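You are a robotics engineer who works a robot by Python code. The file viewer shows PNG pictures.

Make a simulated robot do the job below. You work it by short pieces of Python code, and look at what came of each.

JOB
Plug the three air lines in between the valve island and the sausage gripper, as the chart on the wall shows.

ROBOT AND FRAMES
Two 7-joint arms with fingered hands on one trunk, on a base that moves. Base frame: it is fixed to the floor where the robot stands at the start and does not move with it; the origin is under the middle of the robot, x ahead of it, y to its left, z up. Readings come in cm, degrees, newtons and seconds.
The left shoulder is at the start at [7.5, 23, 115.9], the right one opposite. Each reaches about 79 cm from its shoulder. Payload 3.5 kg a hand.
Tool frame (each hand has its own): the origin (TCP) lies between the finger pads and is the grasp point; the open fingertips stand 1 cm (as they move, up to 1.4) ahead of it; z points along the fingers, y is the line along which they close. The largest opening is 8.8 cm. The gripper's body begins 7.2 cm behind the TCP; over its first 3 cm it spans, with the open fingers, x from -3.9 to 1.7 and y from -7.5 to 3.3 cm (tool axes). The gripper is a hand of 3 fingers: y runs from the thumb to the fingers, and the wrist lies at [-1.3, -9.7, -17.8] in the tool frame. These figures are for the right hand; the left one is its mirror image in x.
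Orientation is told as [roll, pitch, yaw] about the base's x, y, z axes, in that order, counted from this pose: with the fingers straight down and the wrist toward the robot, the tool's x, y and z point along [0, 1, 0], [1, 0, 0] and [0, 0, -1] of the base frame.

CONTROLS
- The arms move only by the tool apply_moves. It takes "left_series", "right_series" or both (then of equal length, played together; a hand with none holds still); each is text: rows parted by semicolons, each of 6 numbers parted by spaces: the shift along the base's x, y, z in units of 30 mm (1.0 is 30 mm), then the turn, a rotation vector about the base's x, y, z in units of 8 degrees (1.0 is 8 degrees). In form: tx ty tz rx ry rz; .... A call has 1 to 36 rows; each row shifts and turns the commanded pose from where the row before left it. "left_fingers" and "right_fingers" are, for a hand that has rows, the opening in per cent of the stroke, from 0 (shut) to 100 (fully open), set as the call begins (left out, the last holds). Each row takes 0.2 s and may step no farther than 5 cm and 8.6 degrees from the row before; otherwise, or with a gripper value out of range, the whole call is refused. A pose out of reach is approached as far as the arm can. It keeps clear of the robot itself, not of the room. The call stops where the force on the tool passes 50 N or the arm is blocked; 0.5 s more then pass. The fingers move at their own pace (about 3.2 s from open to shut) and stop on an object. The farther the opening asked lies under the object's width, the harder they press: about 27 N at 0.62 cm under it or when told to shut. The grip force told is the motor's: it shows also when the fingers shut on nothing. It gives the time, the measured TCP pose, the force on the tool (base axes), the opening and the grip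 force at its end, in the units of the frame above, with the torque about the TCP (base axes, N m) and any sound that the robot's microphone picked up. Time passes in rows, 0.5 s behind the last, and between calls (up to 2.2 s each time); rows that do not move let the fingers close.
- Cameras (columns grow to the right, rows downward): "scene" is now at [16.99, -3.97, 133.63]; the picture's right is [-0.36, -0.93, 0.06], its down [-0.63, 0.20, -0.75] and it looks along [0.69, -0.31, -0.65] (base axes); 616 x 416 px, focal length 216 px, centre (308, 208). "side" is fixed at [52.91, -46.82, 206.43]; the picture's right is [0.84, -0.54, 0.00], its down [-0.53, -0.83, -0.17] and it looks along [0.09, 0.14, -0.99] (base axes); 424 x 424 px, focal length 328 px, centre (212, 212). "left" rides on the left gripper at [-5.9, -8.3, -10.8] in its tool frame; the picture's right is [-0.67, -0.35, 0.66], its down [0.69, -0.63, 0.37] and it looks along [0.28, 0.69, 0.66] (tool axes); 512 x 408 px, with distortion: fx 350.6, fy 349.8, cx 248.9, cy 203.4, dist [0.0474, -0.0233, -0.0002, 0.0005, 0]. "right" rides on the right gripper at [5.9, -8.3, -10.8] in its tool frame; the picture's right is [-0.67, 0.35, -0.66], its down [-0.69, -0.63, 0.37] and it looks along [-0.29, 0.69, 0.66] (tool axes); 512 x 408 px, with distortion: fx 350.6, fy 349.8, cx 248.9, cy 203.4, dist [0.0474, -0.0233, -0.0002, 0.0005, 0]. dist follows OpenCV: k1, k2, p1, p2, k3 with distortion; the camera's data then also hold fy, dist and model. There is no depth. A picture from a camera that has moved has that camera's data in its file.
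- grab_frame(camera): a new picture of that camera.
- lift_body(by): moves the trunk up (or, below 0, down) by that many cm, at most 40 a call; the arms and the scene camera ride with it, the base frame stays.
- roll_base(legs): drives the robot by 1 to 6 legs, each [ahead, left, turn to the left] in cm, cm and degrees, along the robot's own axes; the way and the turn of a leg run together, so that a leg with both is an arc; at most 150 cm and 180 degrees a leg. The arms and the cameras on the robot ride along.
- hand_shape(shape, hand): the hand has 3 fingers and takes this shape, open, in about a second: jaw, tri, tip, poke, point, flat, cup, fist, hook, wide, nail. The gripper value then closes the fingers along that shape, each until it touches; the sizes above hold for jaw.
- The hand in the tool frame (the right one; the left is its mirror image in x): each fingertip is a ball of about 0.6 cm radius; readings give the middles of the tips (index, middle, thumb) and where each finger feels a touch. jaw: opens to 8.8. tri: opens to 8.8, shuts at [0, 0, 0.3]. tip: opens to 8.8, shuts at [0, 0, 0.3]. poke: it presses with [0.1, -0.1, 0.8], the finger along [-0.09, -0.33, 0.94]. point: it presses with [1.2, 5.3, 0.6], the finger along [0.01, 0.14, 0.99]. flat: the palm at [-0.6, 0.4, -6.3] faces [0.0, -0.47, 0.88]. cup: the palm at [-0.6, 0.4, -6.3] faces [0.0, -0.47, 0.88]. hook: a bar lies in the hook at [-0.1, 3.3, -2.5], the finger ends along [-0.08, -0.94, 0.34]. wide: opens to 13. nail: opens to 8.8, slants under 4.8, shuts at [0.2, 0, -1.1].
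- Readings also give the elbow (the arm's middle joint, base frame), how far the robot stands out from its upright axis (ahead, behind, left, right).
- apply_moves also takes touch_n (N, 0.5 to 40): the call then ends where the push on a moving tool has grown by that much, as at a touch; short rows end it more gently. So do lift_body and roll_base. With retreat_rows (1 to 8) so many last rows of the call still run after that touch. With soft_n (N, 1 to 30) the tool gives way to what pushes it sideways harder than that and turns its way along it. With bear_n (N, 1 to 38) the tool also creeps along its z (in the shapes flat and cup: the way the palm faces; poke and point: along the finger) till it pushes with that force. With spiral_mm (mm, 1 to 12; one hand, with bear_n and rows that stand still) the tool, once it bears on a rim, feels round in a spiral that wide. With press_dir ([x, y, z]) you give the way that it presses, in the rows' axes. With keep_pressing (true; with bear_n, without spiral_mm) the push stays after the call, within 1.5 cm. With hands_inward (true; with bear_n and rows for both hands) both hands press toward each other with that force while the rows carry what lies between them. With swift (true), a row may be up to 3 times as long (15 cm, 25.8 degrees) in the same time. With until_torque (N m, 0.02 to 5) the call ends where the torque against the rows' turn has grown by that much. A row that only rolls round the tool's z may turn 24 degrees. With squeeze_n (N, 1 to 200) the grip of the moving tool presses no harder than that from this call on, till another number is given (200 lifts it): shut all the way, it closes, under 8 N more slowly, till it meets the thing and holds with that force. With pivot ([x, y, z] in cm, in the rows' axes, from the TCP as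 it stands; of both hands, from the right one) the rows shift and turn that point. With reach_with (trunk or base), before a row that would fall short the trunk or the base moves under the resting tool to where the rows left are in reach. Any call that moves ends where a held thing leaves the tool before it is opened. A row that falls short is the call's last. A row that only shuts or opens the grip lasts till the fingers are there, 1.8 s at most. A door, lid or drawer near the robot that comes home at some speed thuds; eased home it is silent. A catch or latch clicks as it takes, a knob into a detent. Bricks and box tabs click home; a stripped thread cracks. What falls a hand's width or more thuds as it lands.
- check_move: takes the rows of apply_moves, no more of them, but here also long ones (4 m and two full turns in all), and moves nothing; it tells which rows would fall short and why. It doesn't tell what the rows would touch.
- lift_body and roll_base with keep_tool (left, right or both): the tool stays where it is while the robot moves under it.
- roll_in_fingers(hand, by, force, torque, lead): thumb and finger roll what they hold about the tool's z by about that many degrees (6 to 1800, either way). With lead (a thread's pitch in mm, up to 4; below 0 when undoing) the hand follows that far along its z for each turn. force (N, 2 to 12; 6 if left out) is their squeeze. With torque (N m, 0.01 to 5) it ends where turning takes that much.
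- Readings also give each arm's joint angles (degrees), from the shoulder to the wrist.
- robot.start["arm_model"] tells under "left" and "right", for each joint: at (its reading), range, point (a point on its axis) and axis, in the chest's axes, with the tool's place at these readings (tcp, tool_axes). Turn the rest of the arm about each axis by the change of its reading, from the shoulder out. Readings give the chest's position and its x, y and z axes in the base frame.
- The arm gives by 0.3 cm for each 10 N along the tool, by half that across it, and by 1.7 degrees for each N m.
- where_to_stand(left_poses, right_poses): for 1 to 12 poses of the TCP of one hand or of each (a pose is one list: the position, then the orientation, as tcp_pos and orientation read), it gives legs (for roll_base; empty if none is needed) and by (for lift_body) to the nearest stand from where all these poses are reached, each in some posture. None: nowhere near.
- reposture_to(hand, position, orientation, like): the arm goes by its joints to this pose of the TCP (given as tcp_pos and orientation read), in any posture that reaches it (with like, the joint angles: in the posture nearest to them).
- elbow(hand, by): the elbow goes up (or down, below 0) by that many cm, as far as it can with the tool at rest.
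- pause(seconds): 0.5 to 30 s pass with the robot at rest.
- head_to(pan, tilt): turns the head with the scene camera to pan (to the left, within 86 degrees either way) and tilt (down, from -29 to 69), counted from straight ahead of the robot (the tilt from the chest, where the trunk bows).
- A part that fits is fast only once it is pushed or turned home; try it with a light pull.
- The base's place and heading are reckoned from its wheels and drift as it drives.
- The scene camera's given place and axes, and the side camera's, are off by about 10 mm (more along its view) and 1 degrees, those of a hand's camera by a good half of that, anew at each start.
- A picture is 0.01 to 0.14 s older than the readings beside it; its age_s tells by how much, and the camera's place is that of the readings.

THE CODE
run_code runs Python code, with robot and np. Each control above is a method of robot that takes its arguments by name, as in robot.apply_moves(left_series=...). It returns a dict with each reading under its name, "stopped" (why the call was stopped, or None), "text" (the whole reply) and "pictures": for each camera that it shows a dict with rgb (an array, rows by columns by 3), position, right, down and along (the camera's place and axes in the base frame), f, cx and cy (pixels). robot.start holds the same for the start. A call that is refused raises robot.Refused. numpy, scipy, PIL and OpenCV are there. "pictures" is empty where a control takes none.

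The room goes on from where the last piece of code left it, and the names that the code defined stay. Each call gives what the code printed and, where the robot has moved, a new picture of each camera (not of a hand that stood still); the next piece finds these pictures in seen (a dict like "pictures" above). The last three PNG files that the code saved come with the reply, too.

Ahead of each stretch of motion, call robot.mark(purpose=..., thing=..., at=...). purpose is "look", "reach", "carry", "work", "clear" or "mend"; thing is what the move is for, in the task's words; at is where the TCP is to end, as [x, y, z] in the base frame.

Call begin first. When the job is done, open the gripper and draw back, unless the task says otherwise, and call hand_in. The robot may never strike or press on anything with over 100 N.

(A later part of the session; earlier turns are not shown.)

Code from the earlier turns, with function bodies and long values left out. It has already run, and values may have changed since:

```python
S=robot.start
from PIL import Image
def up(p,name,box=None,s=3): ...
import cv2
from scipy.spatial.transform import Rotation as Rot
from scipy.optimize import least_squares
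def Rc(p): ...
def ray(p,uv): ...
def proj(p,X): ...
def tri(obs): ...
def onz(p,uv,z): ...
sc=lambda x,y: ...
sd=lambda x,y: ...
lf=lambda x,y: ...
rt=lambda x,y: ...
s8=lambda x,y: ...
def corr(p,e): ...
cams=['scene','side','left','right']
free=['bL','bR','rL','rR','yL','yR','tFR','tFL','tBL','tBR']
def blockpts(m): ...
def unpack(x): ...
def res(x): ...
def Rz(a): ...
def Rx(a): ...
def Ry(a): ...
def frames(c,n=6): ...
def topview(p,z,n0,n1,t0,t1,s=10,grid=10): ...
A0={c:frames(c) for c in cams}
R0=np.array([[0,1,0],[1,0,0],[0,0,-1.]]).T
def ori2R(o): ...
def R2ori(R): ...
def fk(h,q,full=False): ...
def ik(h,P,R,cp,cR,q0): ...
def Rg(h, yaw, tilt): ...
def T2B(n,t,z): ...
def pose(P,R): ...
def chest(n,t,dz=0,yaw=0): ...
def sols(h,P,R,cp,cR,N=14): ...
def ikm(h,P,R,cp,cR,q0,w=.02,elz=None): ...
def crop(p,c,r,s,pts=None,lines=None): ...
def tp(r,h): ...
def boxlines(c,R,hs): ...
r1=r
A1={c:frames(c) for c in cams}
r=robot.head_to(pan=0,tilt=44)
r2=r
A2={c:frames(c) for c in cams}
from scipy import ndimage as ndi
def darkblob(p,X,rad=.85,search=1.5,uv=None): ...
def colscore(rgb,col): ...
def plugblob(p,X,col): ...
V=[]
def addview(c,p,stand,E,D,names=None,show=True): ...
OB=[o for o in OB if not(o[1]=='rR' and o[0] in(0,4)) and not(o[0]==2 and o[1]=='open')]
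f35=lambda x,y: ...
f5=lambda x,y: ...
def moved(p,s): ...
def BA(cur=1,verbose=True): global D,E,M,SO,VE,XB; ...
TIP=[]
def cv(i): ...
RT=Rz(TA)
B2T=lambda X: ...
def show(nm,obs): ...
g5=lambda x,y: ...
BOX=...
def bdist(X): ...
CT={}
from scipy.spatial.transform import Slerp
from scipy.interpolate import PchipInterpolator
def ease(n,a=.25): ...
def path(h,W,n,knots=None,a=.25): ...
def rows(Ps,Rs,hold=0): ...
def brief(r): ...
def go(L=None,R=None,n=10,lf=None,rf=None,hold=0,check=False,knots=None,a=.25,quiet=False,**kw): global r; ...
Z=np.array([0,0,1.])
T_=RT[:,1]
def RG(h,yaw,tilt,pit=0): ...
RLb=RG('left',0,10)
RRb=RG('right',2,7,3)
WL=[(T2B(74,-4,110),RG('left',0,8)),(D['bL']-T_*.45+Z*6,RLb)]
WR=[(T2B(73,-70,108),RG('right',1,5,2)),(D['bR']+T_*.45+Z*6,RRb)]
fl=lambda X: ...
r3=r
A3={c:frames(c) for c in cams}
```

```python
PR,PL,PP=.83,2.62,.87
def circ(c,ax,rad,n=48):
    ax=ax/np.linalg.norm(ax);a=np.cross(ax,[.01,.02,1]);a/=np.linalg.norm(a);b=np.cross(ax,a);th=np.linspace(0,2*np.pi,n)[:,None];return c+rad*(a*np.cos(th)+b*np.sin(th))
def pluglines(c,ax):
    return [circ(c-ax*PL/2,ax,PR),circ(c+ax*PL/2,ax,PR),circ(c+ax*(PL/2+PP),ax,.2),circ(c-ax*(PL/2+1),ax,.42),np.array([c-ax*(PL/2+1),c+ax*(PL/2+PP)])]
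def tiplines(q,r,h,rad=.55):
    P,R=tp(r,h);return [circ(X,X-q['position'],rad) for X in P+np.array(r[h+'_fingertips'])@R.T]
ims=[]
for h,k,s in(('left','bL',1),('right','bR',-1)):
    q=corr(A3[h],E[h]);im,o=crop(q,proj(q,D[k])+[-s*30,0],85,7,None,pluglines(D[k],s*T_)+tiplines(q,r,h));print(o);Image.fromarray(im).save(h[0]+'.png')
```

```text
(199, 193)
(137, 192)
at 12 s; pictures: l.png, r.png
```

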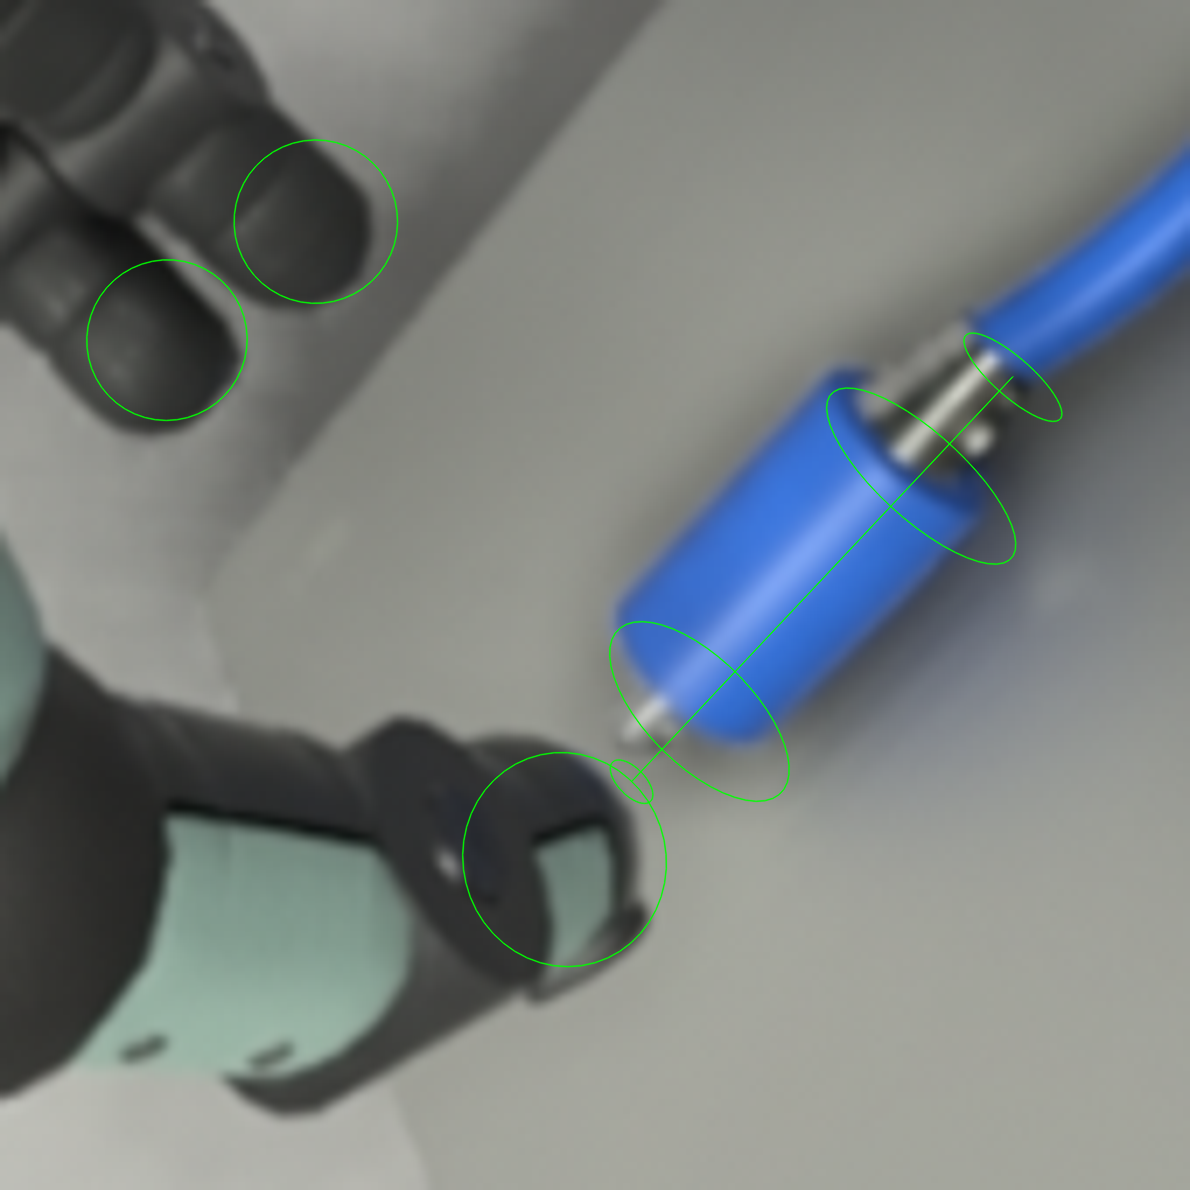

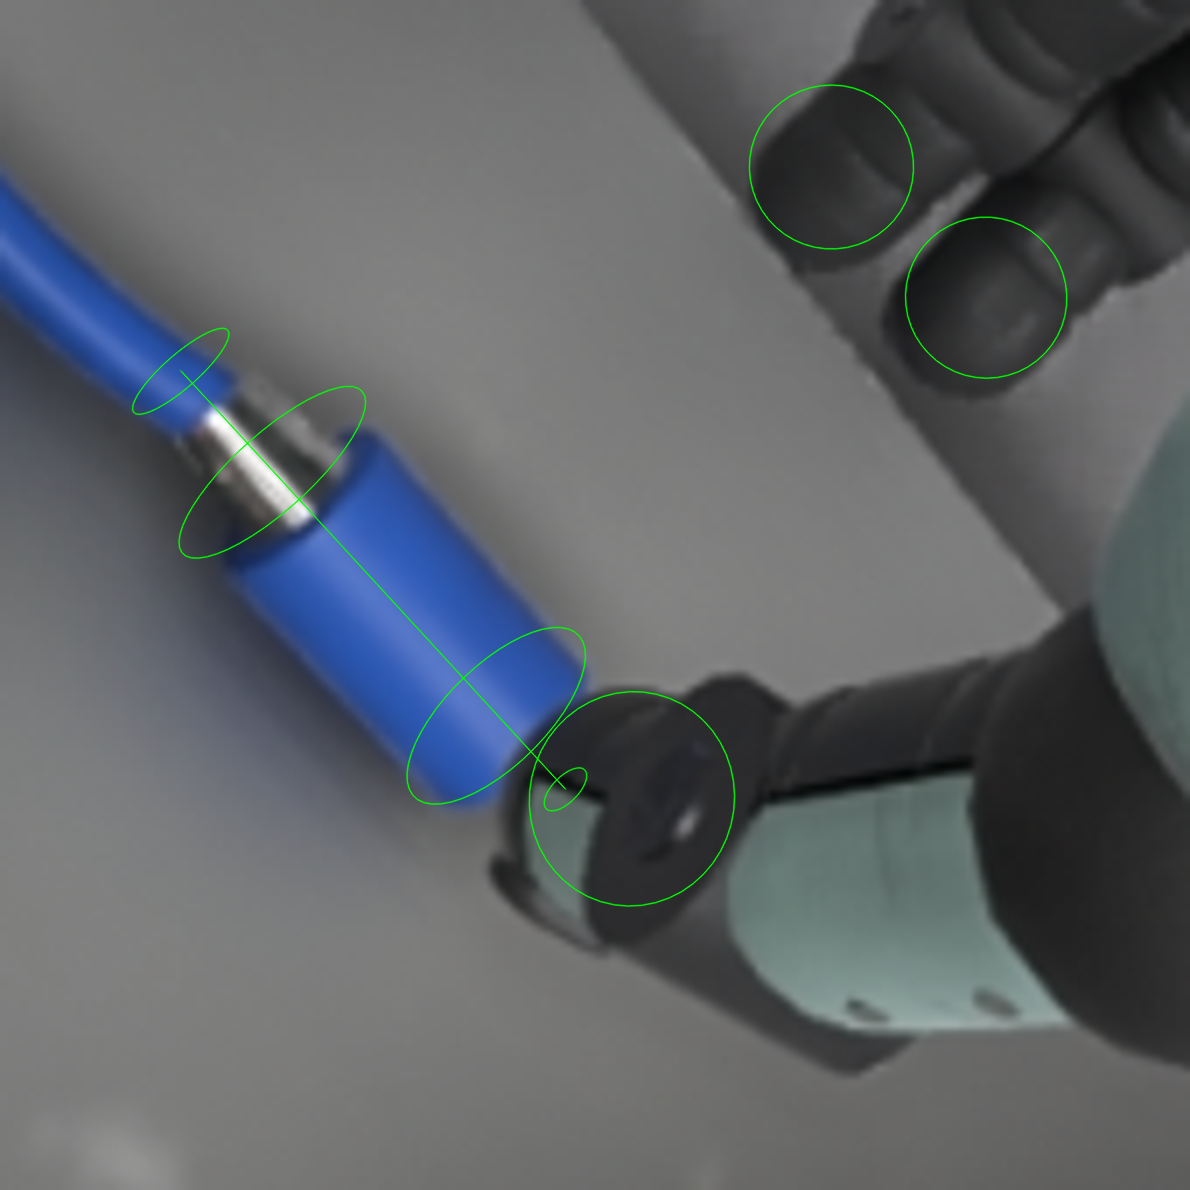

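```python
for h in('left','right'):
    for rr,A in((S,A0),(r1,A1),(r2,A2),(r3,A3)):
        P,R=tp(rr,h);print(h,(A[h]['position']-P)@R,np.degrees(Rot.from_matrix(R.T@Rc(A[h])).as_rotvec()))
from scipy.spatial import ConvexHull
def plugedge(q,X,col,darkex=True,k=4):
    c=proj(q,X);d=(X-q['position'])@q['along'];rp=.75*q['f']/d;w=int(rp*3+6);x0,y0=max(0,int(c[0])-w),max(0,int(c[1])-w)
    sub=cv2.resize(q['rgb'][y0:int(c[1])+w,x0:int(c[0])+w].astype(np.float32),None,fx=k,fy=k,interpolation=cv2.INTER_CUBIC)
    g=colscore(sub,col);loc=ndi.maximum_filter(g,int(5*k));bg=np.median(g)
    m=((g>(loc+bg)/2)&(loc>bg+35)).astype(np.uint8);s=int(rp*k*1.0)|1
    mo=cv2.morphologyEx(m,cv2.MORPH_OPEN,cv2.getStructuringElement(cv2.MORPH_ELLIPSE,(s,s)))
    near=ndi.distance_transform_edt(mo==0)<rp*k*.3
    cs,_=cv2.findContours(m,cv2.RETR_EXTERNAL,cv2.CHAIN_APPROX_NONE);pts=np.concatenate([c_[:,0] for c_ in cs]);pts=pts[near[pts[:,1],pts[:,0]]]
    return ((pts[::3]+.5)/k+[x0,y0])
def hulld(q,c,ax,rad,ln,pts):
    u=proj(q,np.r_[circ(c-ax*ln/2,ax,rad,72)[:-1],circ(c+ax*ln/2,ax,rad,72)[:-1]]);eq=ConvexHull(u).equations
    return (pts@eq[:,:2].T+eq[:,2]).max(1)
def fit_table(q,X,ax0,col,z,dims=None):
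    pts=plugedge(q,X,col)
    def f(x):
        rad,ln=(x[3],x[4]) if dims is None else dims
        return hulld(q,np.r_[x[:2],z],Rz(x[2])@ax0,rad,ln,pts)
    x=np.r_[X[:2],0,.75,2.4]
    for fs in(3,.7,.3):x=least_squares(f,x,loss='cauchy',f_scale=fs).x
    return np.r_[x[:2],z],Rz(x[2])@ax0,x[2:],np.mean(abs(f(x))<.5)
for h,k,s in(('left','bL',1),('right','bR',-1)):
    q=corr(A3[h],E[h])
    for z in(88.4,88.8,89.2):
        c,ax,x,g=fit_table(q,D[k],s*T_,'b',z);print(h,B2T(c),x,g)
```

```text
left [ -5.88  -8.39 -10.75] [ -41.42  -47.05 -130.72]
left [ -5.93  -8.4  -10.85] [ -41.41  -47.   -130.83]
left [ -5.91  -8.33 -10.8 ] [ -41.52  -47.05 -130.66]
left [ -5.75  -8.26 -10.7 ] [ -41.82  -46.91 -130.75]
right [  5.83  -8.4  -10.87] [-41.74  46.89 130.99]
right [  5.99  -8.28 -10.68] [-41.61  46.75 130.93]
right [  5.91  -8.18 -10.74] [-41.52  46.8  130.76]
right [  5.78  -8.33 -10.6 ] [-41.28  46.92 130.69]
left [79.13  0.84 88.4 ] [-1.06  0.72  2.23] 0.6185567010309279
left [78.88  0.62 88.8 ] [-1.06  0.71  2.17] 0.6185567010309279
left [78.62  0.39 89.2 ] [-1.06  0.69  2.11] 0.6185567010309279
right [ 78.31 -69.66  88.4 ] [-0.1   0.71  2.23] 0.6583850931677019
right [ 78.07 -69.45  88.8 ] [-0.1   0.69  2.17] 0.6583850931677019
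right [ 77.84 -69.25  89.2 ] [-0.1   0.67  2.11] 0.6583850931677019
at 12 s; pictures: none, as the robot has not moved
```

```python
PR,PL,PP=.7,2.2,.95
def unpack(x):
    E={c:x[6*i:6*i+6] for i,c in enumerate(cams)};m=x[24:39];D=blockpts(m)
    for i,k in enumerate(free):D[k]=np.r_[x[39+2*i:41+2*i],m[0]+(0 if k[0]=='t' else .7)]
    return E,m,D
for h,k,s in(('left','bL',1),('right','bR',-1)):
    q=corr(A3[h],E[h]);c,ax,x,g=fit_table(q,D[k],s*T_,'b',88.7)
    V.append((h,A3[h],1));OB.append((len(V)-1,k,proj(q,c),.5))
addview('scene',A3['scene'],1,E,D)
for h,us in dict(left=[(199+297/7,193+228/7),(199+155/7,193+350/7),(199+540/7,193+848/7)],right=[(137+830/7,192+184/7),(137+970/7,192+314/7),(137+610/7,192+797/7)]).items():
    P,R=tp(r3,h);pts=P+np.array(r3[h+'_fingertips'])@R.T
    for X,u,sg in zip(pts,us,(2,2,4)):TIP.append((h,A3[h],X,np.array(u),sg))
BA();print(VE)
ims=[]
for h,k,s in(('left','bL',1),('right','bR',-1)):
    q=corr(A3[h],E[h]);c,ax,x,g=fit_table(q,D[k],s*T_,'b',D[k][2]);print(B2T(c),x,g)
    im,o=crop(q,proj(q,D[k])+[-s*30,0],85,4.5,None,pluglines(c,ax)+tiplines(q,r,h));ims.append(im)
Image.fromarray(np.hstack(ims)).save('a.png')
```

```text
12 scene {'v1': array([0.1, 0.1]), 'v2': array([0.1, 0.1]), 'v3': array([0.1, 0.2]), 'v4': array([0. , 0.1]), 'v5': array([0. , 0.2]), 'open': array([0. , 0.2]), 'shut': array([0. , 0.2]), 'blow': array([0.1, 0.1]), 'bL': array([0.1, 0. ]), 'bR': array([0.1, 0.1]), 'rL': array([-0.1,  0.1]), 'rR': array([ 0.3, -0.1]), 'yL': array([-0.2, -0.2]), 'yR': array([0.2, 0.2])}
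cost 39.577486935628876 418 max 1.9465520669038079
scene [ 0.86  0.04  0.2   0.01 -0.98  0.13] [0.23 0.19 0.13 0.14 0.16 0.1 ]
side [ 0.37 -0.08 -0.86 -0.02  0.58  0.11] [0.54 0.48 0.37 0.24 0.26 0.18]
left [ 0.28  0.01 -0.64  0.19  0.31  0.31] [0.06 0.07 0.16 0.14 0.13 0.14]
right [-0.33  0.3  -0.53  0.09  0.31  0.1 ] [0.06 0.08 0.16 0.19 0.12 0.12]
[ 88.49   4.64   8.77  69.69  -5.85  13.53   4.19  10.81  76.68 -34.95  13.3    5.18   8.35   4.63   8.62] 
 [0.3  0.07 0.11 0.16 0.15 0.17 0.02 0.07 0.17 0.08 0.29 0.03 0.06 0.06 0.1 ]
[[ 0.06  0.21  0.46]
 [-0.   -0.   -0.  ]]
v1 [67.72  2.3  93.13] [ 66.4  -13.51  93.13]
v2 [68.71 -1.78 93.13] [ 66.41 -17.71  93.13]
v3 [69.69 -5.85 93.13] [ 66.41 -21.9   93.13]
v4 [70.67 -9.93 93.13] [ 66.42 -26.1   93.13]
v5 [ 71.65 -14.01  93.13] [ 66.43 -30.29  93.13]
open [ 75.49 -29.9   93.12] [ 66.47 -46.64  93.12]
shut [ 76.68 -34.95  93.12] [ 66.45 -51.83  93.12]
blow [ 77.88 -39.99  93.12] [ 66.44 -57.01  93.12]
bL [76.33 18.49 89.19] [78.53  0.23 89.19]
bR [ 91.82 -49.12  89.19] [ 77.88 -69.13  89.19]
rL [48.1   4.22 89.19] [47.76 -7.08 89.19]
rR [ 77.75 -58.5   89.19] [ 62.01 -74.98  89.19]
yL [40.35  4.66 89.19] [40.33 -4.85 89.19]
yR [ 56.54 -62.82  89.19] [ 40.38 -74.25  89.19]
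[[ 0.    0.    0.02  0.01 -0.    0.01]
 [ 0.01 -0.   -0.   -0.    0.01  0.  ]
 [ 0.   -0.05 -0.02  0.04 -0.   -0.05]
 [-0.04 -0.03 -0.03  0.05 -0.05 -0.01]
 [ 0.    0.01 -0.01 -0.02 -0.    0.  ]
 [-0.01  0.03 -0.   -0.02 -0.01  0.02]
 [ 0.04  0.01  0.01 -0.02  0.05  0.02]
 [ 0.   -0.01 -0.01 -0.    0.   -0.  ]
 [ 0.01  0.03 -0.   -0.01  0.02  0.04]
 [ 0.02  0.02  0.01 -0.02  0.03 -0.01]
 [ 0.04 -0.02 -0.    0.01  0.01 -0.  ]
 [-0.04 -0.05  0.    0.01 -0.01  0.  ]
 [ 0.   -0.    0.01  0.01 -0.01 -0.01]]
[78.55  0.3  89.19] [-1.12  0.69  2.1 ] 0.7727272727272727
[ 77.88 -69.23  89.19] [-0.26  0.68  2.1 ] 0.6419753086419753
at 12 s; pictures: a.png
```

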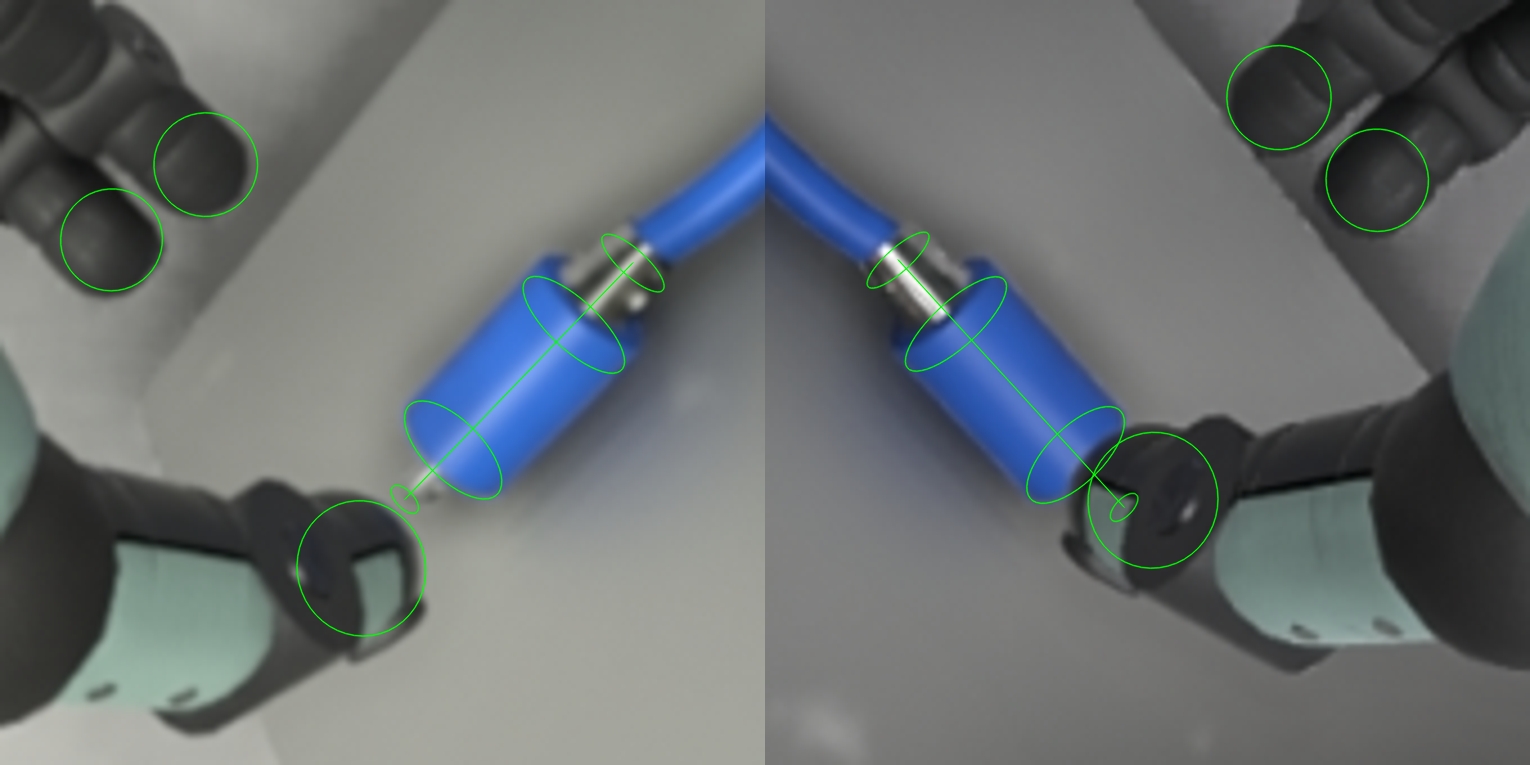

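```python
def plugedge(q,X,col,k=4):
    c=proj(q,X);d=(X-q['position'])@q['along'];rp=.7*q['f']/d;w=int(rp*3.2+6);x0,y0=max(0,int(c[0])-w),max(0,int(c[1])-w)
    sub=cv2.resize(q['rgb'][y0:int(c[1])+w,x0:int(c[0])+w].astype(np.float32),None,fx=k,fy=k,interpolation=cv2.INTER_CUBIC)
    g=cv2.GaussianBlur(colscore(sub,col),(0,0),2);bg=np.median(g)
    loc=cv2.dilate(g,cv2.getStructuringElement(cv2.MORPH_ELLIPSE,(15,15)))
    m=((g>(loc+bg)/2)&(g>bg+22)).astype(np.uint8);s=int(rp*k*1.0)|1
    mo=cv2.morphologyEx(m,cv2.MORPH_OPEN,cv2.getStructuringElement(cv2.MORPH_ELLIPSE,(s,s)))
    near=ndi.distance_transform_edt(mo==0)<rp*k*.5
    cs,_=cv2.findContours(m,cv2.RETR_EXTERNAL,cv2.CHAIN_APPROX_NONE);pts=np.concatenate([c_[:,0] for c_ in cs]);pts=pts[near[pts[:,1],pts[:,0]]]
    return ((pts[::3]+.5)/k+[x0,y0])
def drawpts(im,o,s,pts,col=(255,0,0)):
    for u in pts:cv2.circle(im,tuple(int(v) for v in (u-o)*s),1,col,-1)
ims=[];FIT={}
for h,k,s in(('left','bL',1),('right','bR',-1)):
    q=corr(A3[h],E[h]);c,ax,x,g=fit_table(q,D[k],s*T_,'b',D[k][2]);print(B2T(c),x,g);PR,PL=x[1:];FIT[h]=(c,ax)
    im,o=crop(q,proj(q,D[k]),45,8,None,pluglines(c,ax));drawpts(im,o,8,plugedge(q,D[k],'b'));ims.append(im);print(o)
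Image.fromarray(np.hstack(ims)).save('a.png')
```

```text
[78.54  0.11 89.19] [-1.08  0.72  2.48] 0.6026785714285714
(267, 229)
[ 77.88 -69.08  89.19] [-0.29  0.71  2.39] 0.5488372093023256
(151, 236)
at 12 s; pictures: a.png
```

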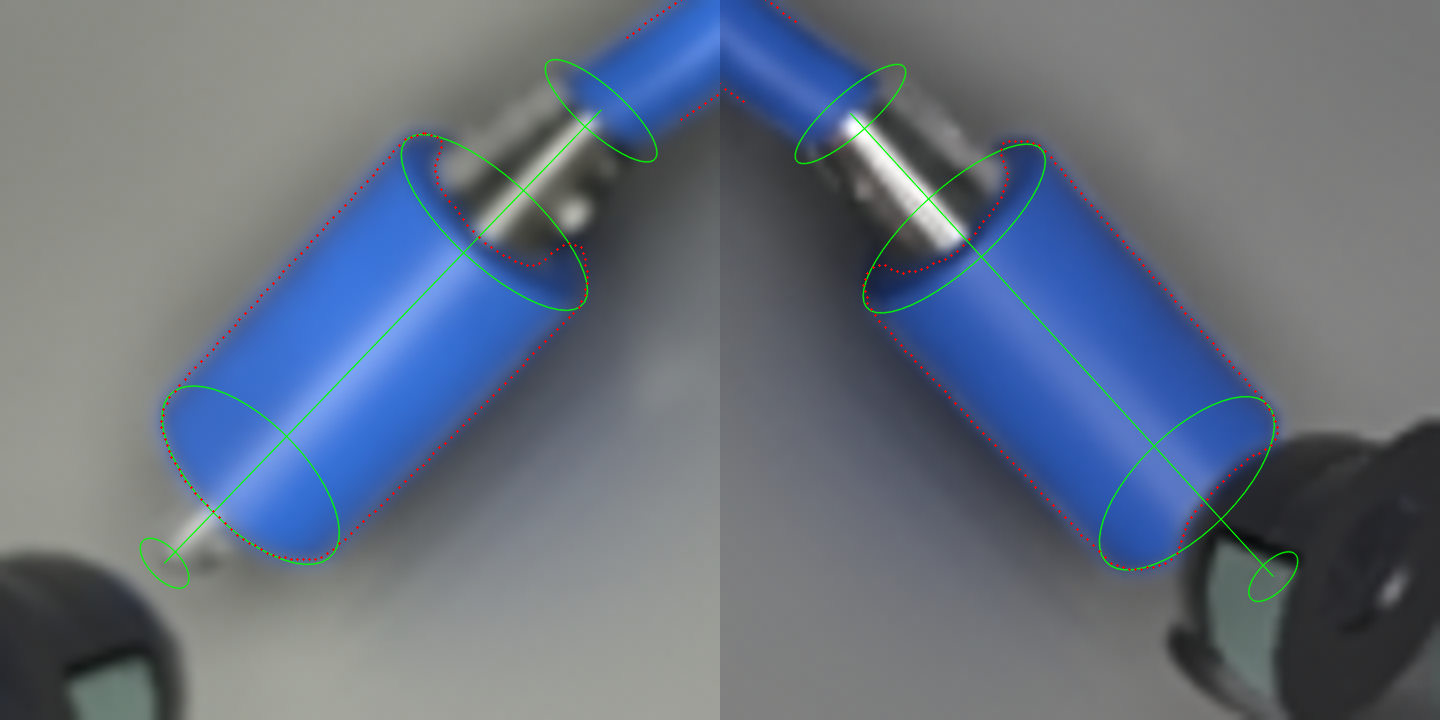

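```python
PR,PL,PP=.73,2.46,.8
def grasp_pos(c,ax,R,back=.6,upz=0):return c-ax*back-R[:,2]*.3+Z*upz
RLb=RG('left',-1,10);RRb=RG('right',1,7,2)
gl=grasp_pos(*FIT['left'],RLb,upz=.3);gr=grasp_pos(*FIT['right'],RRb,upz=.3)
print(B2T(gl),B2T(gr),bdist(gl-Z*.5+CT['left']@RLb.T),bdist(gr-Z*.5+CT['right']@RRb.T))
robot.mark(purpose='reach',thing='both plugs of the blue air line',at=fl(gr))
go([(gl,RLb)],[(gr,RRb)],n=8,touch_n=3)
r4=r;A4={c:frames(c) for c in cams}
```

```text
[78.53 -0.54 89.79] [ 77.89 -68.45  89.79] 1.3276618548839803 0.8941081403951597
stopped: None t 13.8 {"left joints allow a turn about the tool's z of": [0.0, -50.0], "right joints allow a turn about the tool's z of": [50.0, -30.0]}
left T [78.76 -0.67 89.67] ori [10.2  -0.1  -0.95] F [-0.49  0.53 -0.2 ] tq [-0.01  0.02 -0.03] w 3.47 0.0 
    tips [[-0.47, 2.29, 0.32], [0.9, 2.39, 0.2], [-0.03, -2.43, 0.34]] q [ 70.  45. -82.  46.  78. -42.  38.] el [ 42.   1. 118.]
right T [ 77.78 -68.43  89.64] ori [-6.6   1.8   1.35] F [-0.2   0.87 -0.7 ] tq [-0.   -0.02 -0.03] w 3.56 0.0 
    tips [[0.56, 2.3, 0.38], [-0.88, 2.36, 0.26], [-0.03, -2.39, 0.22]] q [ 55.  36. -36.  49.  58. -63.  32.] el [ 40. -72. 111.]
at 14 s; pictures: scene, right, left, side
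```

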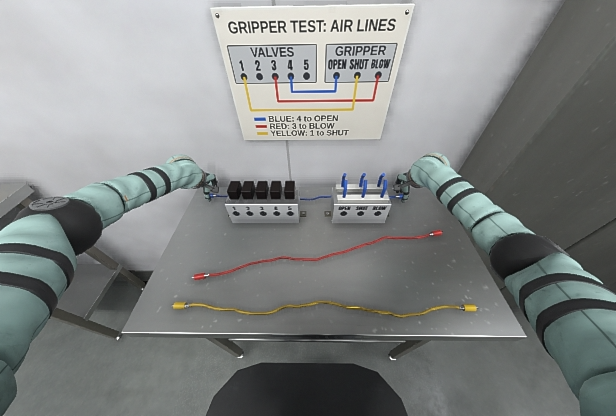

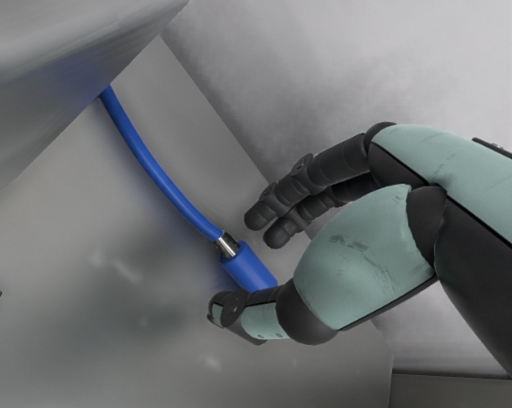

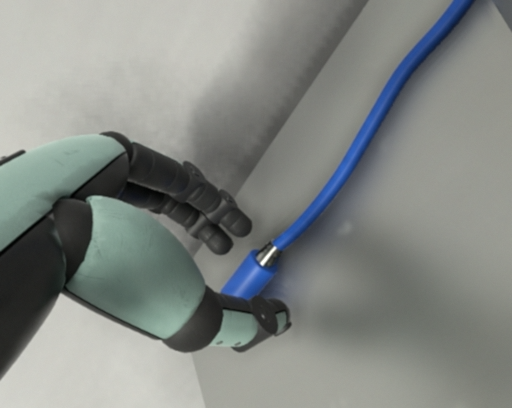

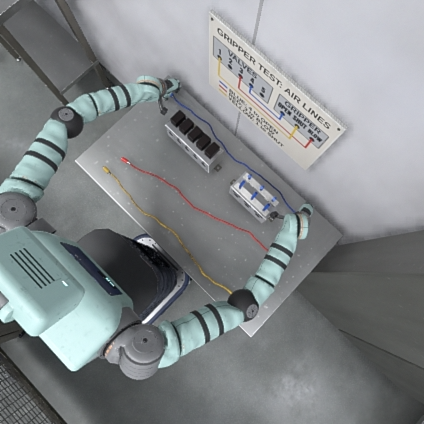

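```python
def fit_multi(qs,c0,ax0,col,dims=None,level=True):
    pts=[plugedge(q,c0,col) for q in qs];side=np.cross(Z,ax0);side/=np.linalg.norm(side);upv=np.cross(ax0,side)
    def get(x):
        ax=ax0+side*np.radians(x[3])+(0 if level else upv*np.radians(x[4]));return x[:3],ax/np.linalg.norm(ax),((x[5],x[6]) if dims is None else dims)
    def f(x):
        c,ax,(rad,ln)=get(x);return np.concatenate([hulld(q,c,ax,rad,ln,p) for q,p in zip(qs,pts)])
    x=np.r_[c0,0,0,PR,PL]
    for fs in(1.,.5,.25):x=least_squares(f,x,loss='cauchy',f_scale=fs,x_scale=[1,1,1,20,20,1,1]).x
    return (*get(x),np.mean(abs(f(x))<.5))
ims=[]
for h in('left','right'):
    qs=[corr(A3[h],E[h]),corr(A4[h],E[h])];c,ax,dm,g=fit_multi(qs,*FIT[h],'b');P,R=tp(r,h)
    print(h,B2T(c),B2T(ax),dm,g,'tool',(c-P)@R,ax@R,'cam',(A4[h]['position']-P)@R)
    print('tips',B2T(P+np.array(r[h+'_fingertips'])@R.T))
    im,o=crop(qs[1],proj(qs[1],c),70,5.5,None,pluglines(c,ax)+tiplines(qs[1],r,h));ims.append(im)
Image.fromarray(np.hstack(ims)).save('a.png')
up(A4['scene'],'b.png',(170,150,440,230),6)
```

```text
left [78.93  0.44 88.57] [0.02 1.   0.  ] (np.float64(0.7504543826936834), np.float64(2.591099455771306)) 0.38943248532289626 tool [0.9  0.15 1.28] [0.98 0.   0.18] cam [ -5.77  -8.48 -10.73]
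tips [[81.05 -1.11 89.28]
 [81.17  0.21 89.64]
 [76.34 -0.6  89.33]]
right [ 78.59 -69.68  87.96] [-0.01 -1.    0.  ] (np.float64(0.7679260920285614), np.float64(2.538592301128268)) 0.33073929961089493 tool [-1.07  0.84  1.79] [-0.99 -0.03  0.12] cam [  6.05  -8.3  -10.66]
tips [[ 80.05 -67.86  89.13]
 [ 80.15 -69.28  89.41]
 [ 75.38 -68.54  89.5 ]]
at 14 s; pictures: a.png, b.png
```

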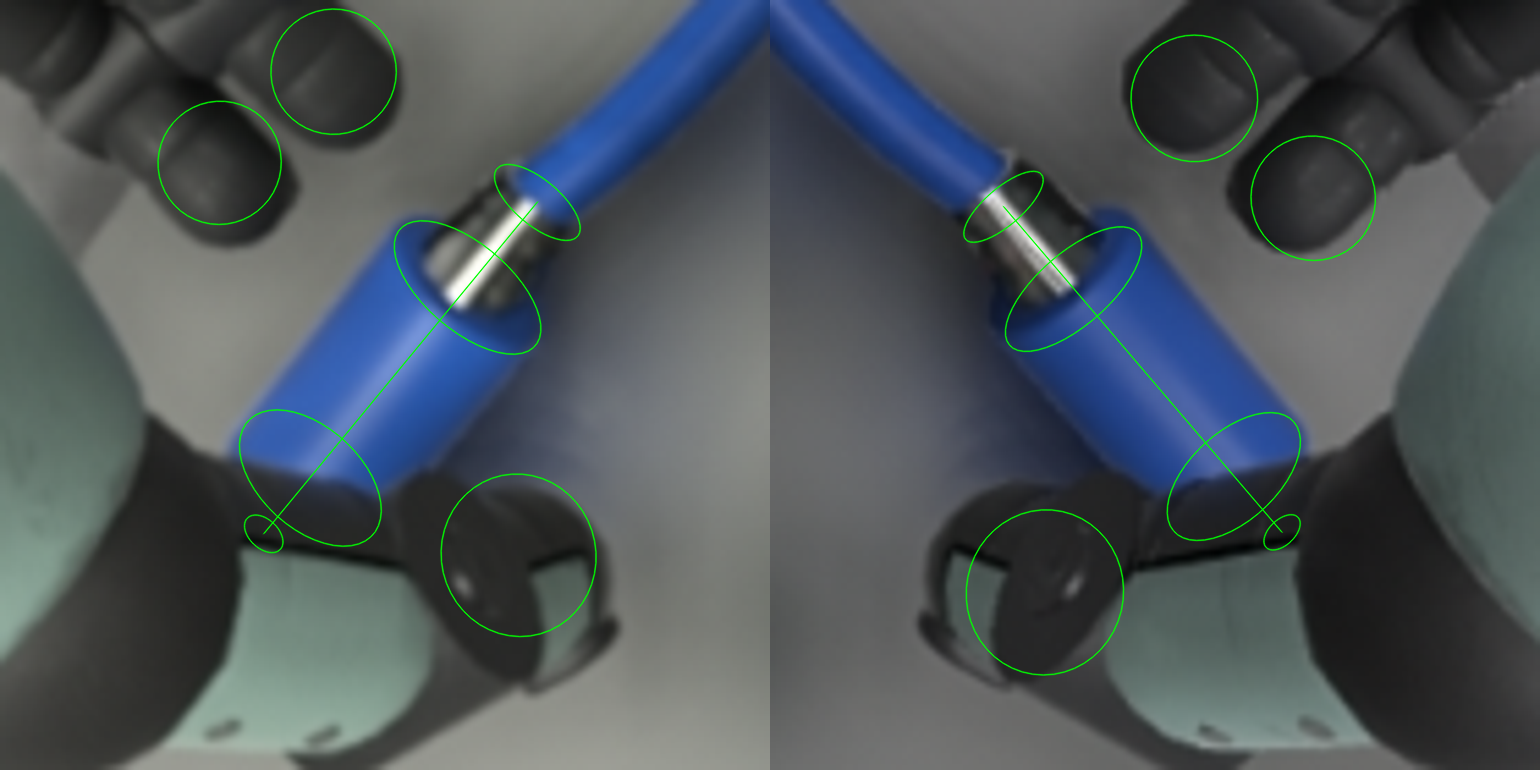

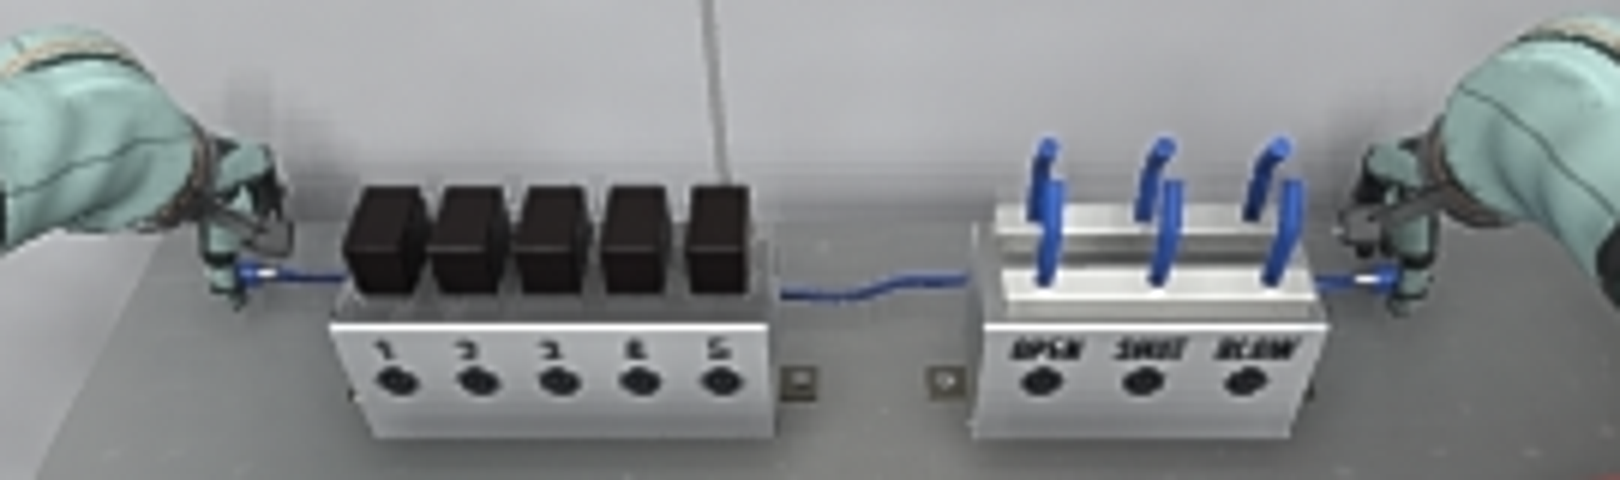

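```python
zr=lambda n:'; '.join(['0 0 0 0 0 0']*n)
r=robot.apply_moves(left_series=zr(4),right_series=zr(4),bear_n=2,press_dir=[0,0,-1]);brief(r);print(r['text'][:600])
r5=r;A5={c:frames(c) for c in cams}
for h in('left','right'):
    P,R=tp(r,h);print('tips',B2T(P+np.array(r[h+'_fingertips'])@R.T),'cam',(A5[h]['position']-P)@R)
```

```text
stopped: None t 14.9 {'left_mean force': [-0.07, -0.11, 0.22], 'right_mean force': [-0.26, -0.09, -0.21], "left joints allow a turn about the tool's z of": [0.0, -50.0], "right joints allow a turn about the tool's z of": [50.0, -30.0]}
left T [78.71 -0.68 89.35] ori [10.2  -0.1  -0.95] F [ 0.36  0.22 -0.9 ] tq [0.   0.   0.01] w 3.47 0.0 
    tips [[-0.47, 2.29, 0.32], [0.9, 2.39, 0.2], [-0.03, -2.43, 0.34]] q [ 70.  44. -82.  45.  78. -42.  37.] el [ 42.   1. 117.]
right T [ 77.78 -68.48  89.45] ori [-6.6   1.9   1.35] F [-0.02 -0.1   0.  ] tq [ 0.    0.   -0.03] w 3.56 0.0 
    tips [[0.56, 2.3, 0.38], [-0.88, 2.36, 0.26], [-0.03, -2.39, 0.22]] q [ 55.  36. -36.  49.  57. -63.  31.] el [ 40. -72. 111.]
time_s: 14.9
left_tcp_pos: [76.71, 17.65, 89.35]
left_orientation: [10.2, -0.1, 12.5]
left_wrist_force: [0.3, 0.3, -0.9]
left_mean force: [-0.07, -0.11, 0.22]
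left_ft_torque: [0.0, 0.0, 0.01]
left_width: 3.47
left_gripper_force: 0.0
left_shape: jaw
left_fingertips: [[-0.47, 2.29, 0.32], [0.9, 2.39, 0.2], [-0.03, -2.43, 0.34]]
left_joint angles: [69.9, 44.3, -81.8, 44.9, 78.5, -42.1, 37.2]
left_elbow: [40.35, 11.12, 117.21]
right_tcp_pos: [91.57, -48.51, 89.45]
right_orientation: [-6.6, 1.9, 14.8]
right_wrist_force: [0.0, -0.1, 0.0]
right_mean force: [-0.26, -0.09, -0.21]
right_ft_torque: [0.0,
tips [[81.   -1.12 88.96]
 [81.12  0.2  89.32]
 [76.28 -0.61 89.01]] cam [ -5.75  -8.35 -10.73]
tips [[ 80.05 -67.91  88.93]
 [ 80.15 -69.33  89.21]
 [ 75.38 -68.59  89.31]] cam [  5.92  -8.08 -10.66]
at 15 s; pictures: scene, left, side
```

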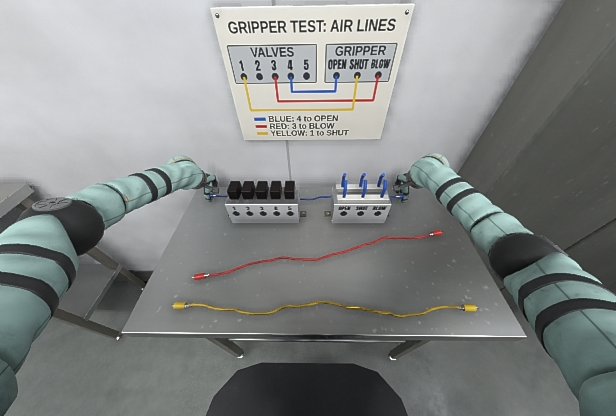

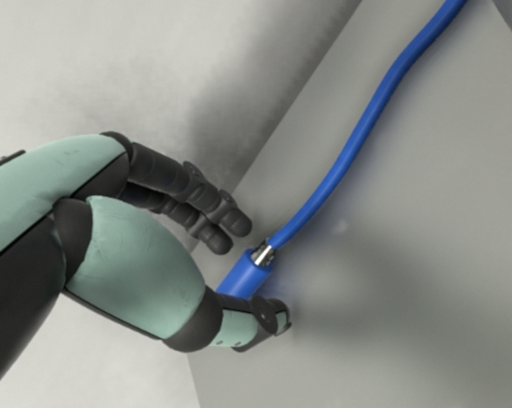

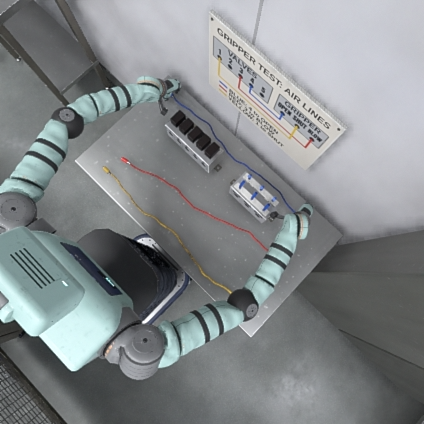

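```python
HIST=[(S,A0),(r1,A1),(r2,A2),(r3,A3),(r4,A4),(r5,A5)]
NOM={}
for h in('left','right'):
    ps_=[(A[h]['position']-tp(rr,h)[0])@tp(rr,h)[1] for rr,A in HIST];Rm=Rot.from_matrix([tp(rr,h)[1].T@Rc(A[h]) for rr,A in HIST]).mean().as_matrix()
    print(np.mean(ps_,0),np.std(ps_,0),Rm.T.round(3).tolist());NOM[h]=(np.array([-5.9 if h=='left' else 5.9,-8.3,-10.77]),Rm)
def ftcp(rr,p,h):
    P,R=tp(rr,h);R2=Rc(p)@NOM[h][1].T;R2=Rot.from_matrix(R2).as_matrix();Rm=Rot.from_matrix([R,R2]).mean().as_matrix()
    return (P+p['position']-Rm@NOM[h][0])/2,Rm
def place(p,h,P,R):
    q=dict(p);q['position']=P+R@NOM[h][0];q['right'],q['down'],q['along']=(R@NOM[h][1]).T;return q
def fused(rr,p,h):return place(p,h,*ftcp(rr,p,h))
def toolcam(p,h):return corr(place(p,h,np.zeros(3),np.eye(3)),E[h])
for h in('left','right'):
    for rr,A in HIST:
        cp=np.array(rr['chest position']);cR=np.array(rr['chest axes']).T;p,R=fk(h,rr[h+'_joint angles']);P,Rr=tp(rr,h)
        print(h,'fk-tcp',B2T(cR@p+cp-P),'cam-tcp',B2T(A[h]['position']-Rc(A[h])@NOM[h][1].T@NOM[h][0]-P),B2T(cp))
for i,(c,p,s) in enumerate(V):
    for rr,A in HIST:
        if c in NOM and p is A[c]:V[i]=(c,fused(rr,p,c),s)
T2=[]
for j,(h,p,X,u,sg) in enumerate(TIP):
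    rr=r2 if j<6 else r3;P,R=tp(rr,h);T2.append((h,place(p,h,np.zeros(3),np.eye(3)),(X-P)@R,u,sg))
TIP=T2
OB=[o for o in OB if o[0] not in(10,11)]
for i,h,k in((10,'left','bL'),(11,'right','bR')):OB.append((i,k,proj(corr(A3[h],E[h]),FIT[h][0]),.5))
BA()
```

```text
[ -5.83  -8.37 -10.76] [0.08 0.07 0.05] [[-0.67, -0.348, 0.655], [0.686, -0.629, 0.367], [0.284, 0.695, 0.66]]
[  5.91  -8.26 -10.7 ] [0.09 0.1  0.08] [[-0.67, 0.349, -0.655], [-0.685, -0.63, 0.365], [-0.285, 0.694, 0.661]]
left fk-tcp [-0.13  0.12  0.23] cam-tcp [-0.07  0.01 -0.02] [  2.03  -0.74 113.24]
left fk-tcp [-0.35  0.25  0.33] cam-tcp [-0.11 -0.02  0.07] [ -1.08   0.03 123.42]
left fk-tcp [-0.3   0.2   0.23] cam-tcp [-0.   -0.03  0.04] [ 10.1  -36.27 123.4 ]
left fk-tcp [-0.11  0.16  0.24] cam-tcp [ 0.04  0.2  -0.01] [ 10.27 -36.14 123.5 ]
left fk-tcp [-0.31  0.17  0.1 ] cam-tcp [-0.2   0.14 -0.04] [ 10.29 -36.14 123.5 ]
left fk-tcp [-0.2   0.08  0.16] cam-tcp [-0.06  0.16 -0.02] [ 10.29 -36.14 123.5 ]
right fk-tcp [-0.13  0.19  0.34] cam-tcp [-0.12 -0.08  0.11] [  2.03  -0.74 113.24]
right fk-tcp [-0.28  0.3   0.29] cam-tcp [ 0.02  0.07 -0.1 ] [ -1.08   0.03 123.42]
right fk-tcp [-0.12  0.2   0.15] cam-tcp [ 0.12  0.02 -0.03] [ 10.1  -36.27 123.4 ]
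right fk-tcp [-0.24  0.09  0.26] cam-tcp [-0.01 -0.09 -0.17] [ 10.27 -36.14 123.5 ]
right fk-tcp [-0.09  0.07  0.32] cam-tcp [-0.02  0.13 -0.13] [ 10.29 -36.14 123.5 ]
right fk-tcp [-0.07  0.16  0.21] cam-tcp [ 0.23 -0.   -0.11] [ 10.29 -36.14 123.5 ]
cost 37.152596921384614 418 max 1.8499275580580032
scene [ 0.77  0.06  0.33  0.01 -0.94  0.14] [0.22 0.19 0.13 0.14 0.16 0.1 ]
side [ 0.37 -0.15 -0.74 -0.02  0.61  0.13] [0.54 0.49 0.37 0.24 0.26 0.18]
left [ 0.16  0.11 -0.51  0.31  0.45  0.29] [0.06 0.07 0.16 0.14 0.13 0.14]
right [-0.36  0.35 -0.38  0.13  0.3   0.16] [0.06 0.08 0.16 0.19 0.12 0.12]
[ 88.38   4.66   8.8   69.76  -5.83  13.49   4.19  10.81  76.75 -34.93  13.31   5.18   8.35   4.63   8.62] 
 [0.3  0.07 0.11 0.16 0.15 0.17 0.02 0.07 0.17 0.08 0.29 0.03 0.06 0.06 0.1 ]
[[ 0.05  0.21  0.44]
 [-0.   -0.   -0.  ]]
v1 [67.8   2.32 93.04] [ 66.48 -13.51  93.04]
v2 [68.78 -1.75 93.04] [ 66.49 -17.7   93.04]
v3 [69.76 -5.83 93.04] [ 66.49 -21.9   93.04]
v4 [70.74 -9.91 93.04] [ 66.49 -26.09  93.04]
v5 [ 71.72 -13.99  93.04] [ 66.49 -30.28  93.04]
open [ 75.56 -29.88  93.01] [ 66.54 -46.64  93.01]
shut [ 76.75 -34.93  93.01] [ 66.53 -51.82  93.01]
blow [ 77.95 -39.97  93.01] [ 66.51 -57.    93.01]
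bL [76.43 18.47 89.08] [78.63  0.19 89.08]
bR [ 91.91 -49.08  89.08] [ 77.97 -69.12  89.08]
rL [48.2   4.27 89.08] [47.87 -7.06 89.08]
rR [ 77.81 -58.48  89.08] [ 62.08 -74.98  89.08]
yL [40.45  4.7  89.08] [40.43 -4.83 89.08]
yR [ 56.6  -62.8   89.08] [ 40.44 -74.24  89.08]
at 15 s; pictures: none, as the robot has not moved
```

```python
FKO=np.array([-.2,.16,.24])
def fkt(rr,h):
    cp=np.array(rr['chest position']);cR=np.array(rr['chest axes']).T;p,R=fk(h,rr[h+'_joint angles']);return cR@p+cp-RT@FKO,Rot.from_matrix(cR@R).as_matrix()
def ftcp(rr,p,h):
    P,R=tp(rr,h);R2=Rot.from_matrix(Rc(p)@NOM[h][1].T).as_matrix();P3,R3=fkt(rr,h);Rm=Rot.from_matrix([R,R2,R3]).mean().as_matrix()
    return (P+p['position']-Rm@NOM[h][0]+P3)/3,Rm
def asym(d,s):return np.where(d>0,np.sqrt(np.log1p((d/(3*s))**2))*3*s,-np.sqrt(d*d/(1+(d/s)**2)))
def fit_tool(q,c0,ax0,col,plane=None,dims=None,prior=None,pts=None):
    # plane=(normal,offset): centre on that plane and axis within it
    if pts is None:pts=plugedge(q,c0,col)
    a=np.cross(ax0,[0,0,1]);a/=np.linalg.norm(a);b=np.cross(ax0,a)
    def get(x):
        ax=ax0+a*np.radians(x[3])+b*np.radians(x[4]);return x[:3],ax/np.linalg.norm(ax),((x[5],x[5]*PL/PR) if dims is None else dims)
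    def f(x,s):
        c,ax,(rad,ln)=get(x);o=[asym(hulld(q,c,ax,rad,ln,pts),s)]
        if plane is not None:o.append([(c@plane[0]-plane[1])*300,(ax@plane[0])*1000])
        if prior is not None:o.append(prior(c,ax))
        return np.concatenate(o)
    x=np.r_[c0,0,0,PR*1.03]
    for s in(3,1.5,.8,.5):x=least_squares(f,x,args=(s,),x_scale=[1,1,1,20,20,1]).x
    c,ax,dm=get(x);return c,ax,dm[0],np.mean(abs(hulld(q,c,ax,*dm,pts))<.5),pts
ims=[]
for h in('left','right'):
    P,R=ftcp(r,A5[h],h);q=toolcam(A5[h],h);print(h,B2T(P))
    for z in(88.7,88.9):
        c,ax,rad,g,pts=fit_tool(q,(FIT[h][0]-P)@R,FIT[h][1]@R,'b',plane=(Z@R,z-P[2]));print(B2T(P+R@c),B2T(R@ax),round(rad,3),round(g,2),'tool',c,ax,'rear',B2T(P+R@(c-ax*rad*PL/PR/2)))
    im,o=crop(q,proj(q,c),60,6,None,pluglines(c,ax)+[circ(X,X-q['position'],.55) for X in np.array(r[h+'_fingertips'])]);drawpts(im,o,6,pts);ims.append(im)
Image.fromarray(np.hstack(ims)).save('a.png')
```

```text
left [78.7  -0.66 89.32]
[78.67 -0.92 88.7 ] [ 0.53  0.85 -0.  ] 1.26 0.09 tool [-0.37 -0.03  0.56] [0.85 0.51 0.15] rear [77.55 -2.72 88.7 ]
[78.5  -1.06 88.9 ] [ 0.53  0.85 -0.  ] 1.235 0.09 tool [-0.48 -0.2   0.34] [0.85 0.51 0.15] rear [77.4  -2.83 88.9 ]
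right [ 77.9  -68.48  89.41]
[ 77.87 -68.05  88.7 ] [ 0.5  -0.86  0.  ] 1.274 0.09 tool [0.51 0.01 0.65] [-0.87  0.48  0.09] rear [ 76.79 -66.2   88.7 ]
[ 77.71 -67.93  88.9 ] [ 0.5  -0.86  0.  ] 1.25 0.09 tool [ 0.61 -0.16  0.44] [-0.87  0.48  0.09] rear [ 76.65 -66.11  88.9 ]
at 15 s; pictures: a.png
```

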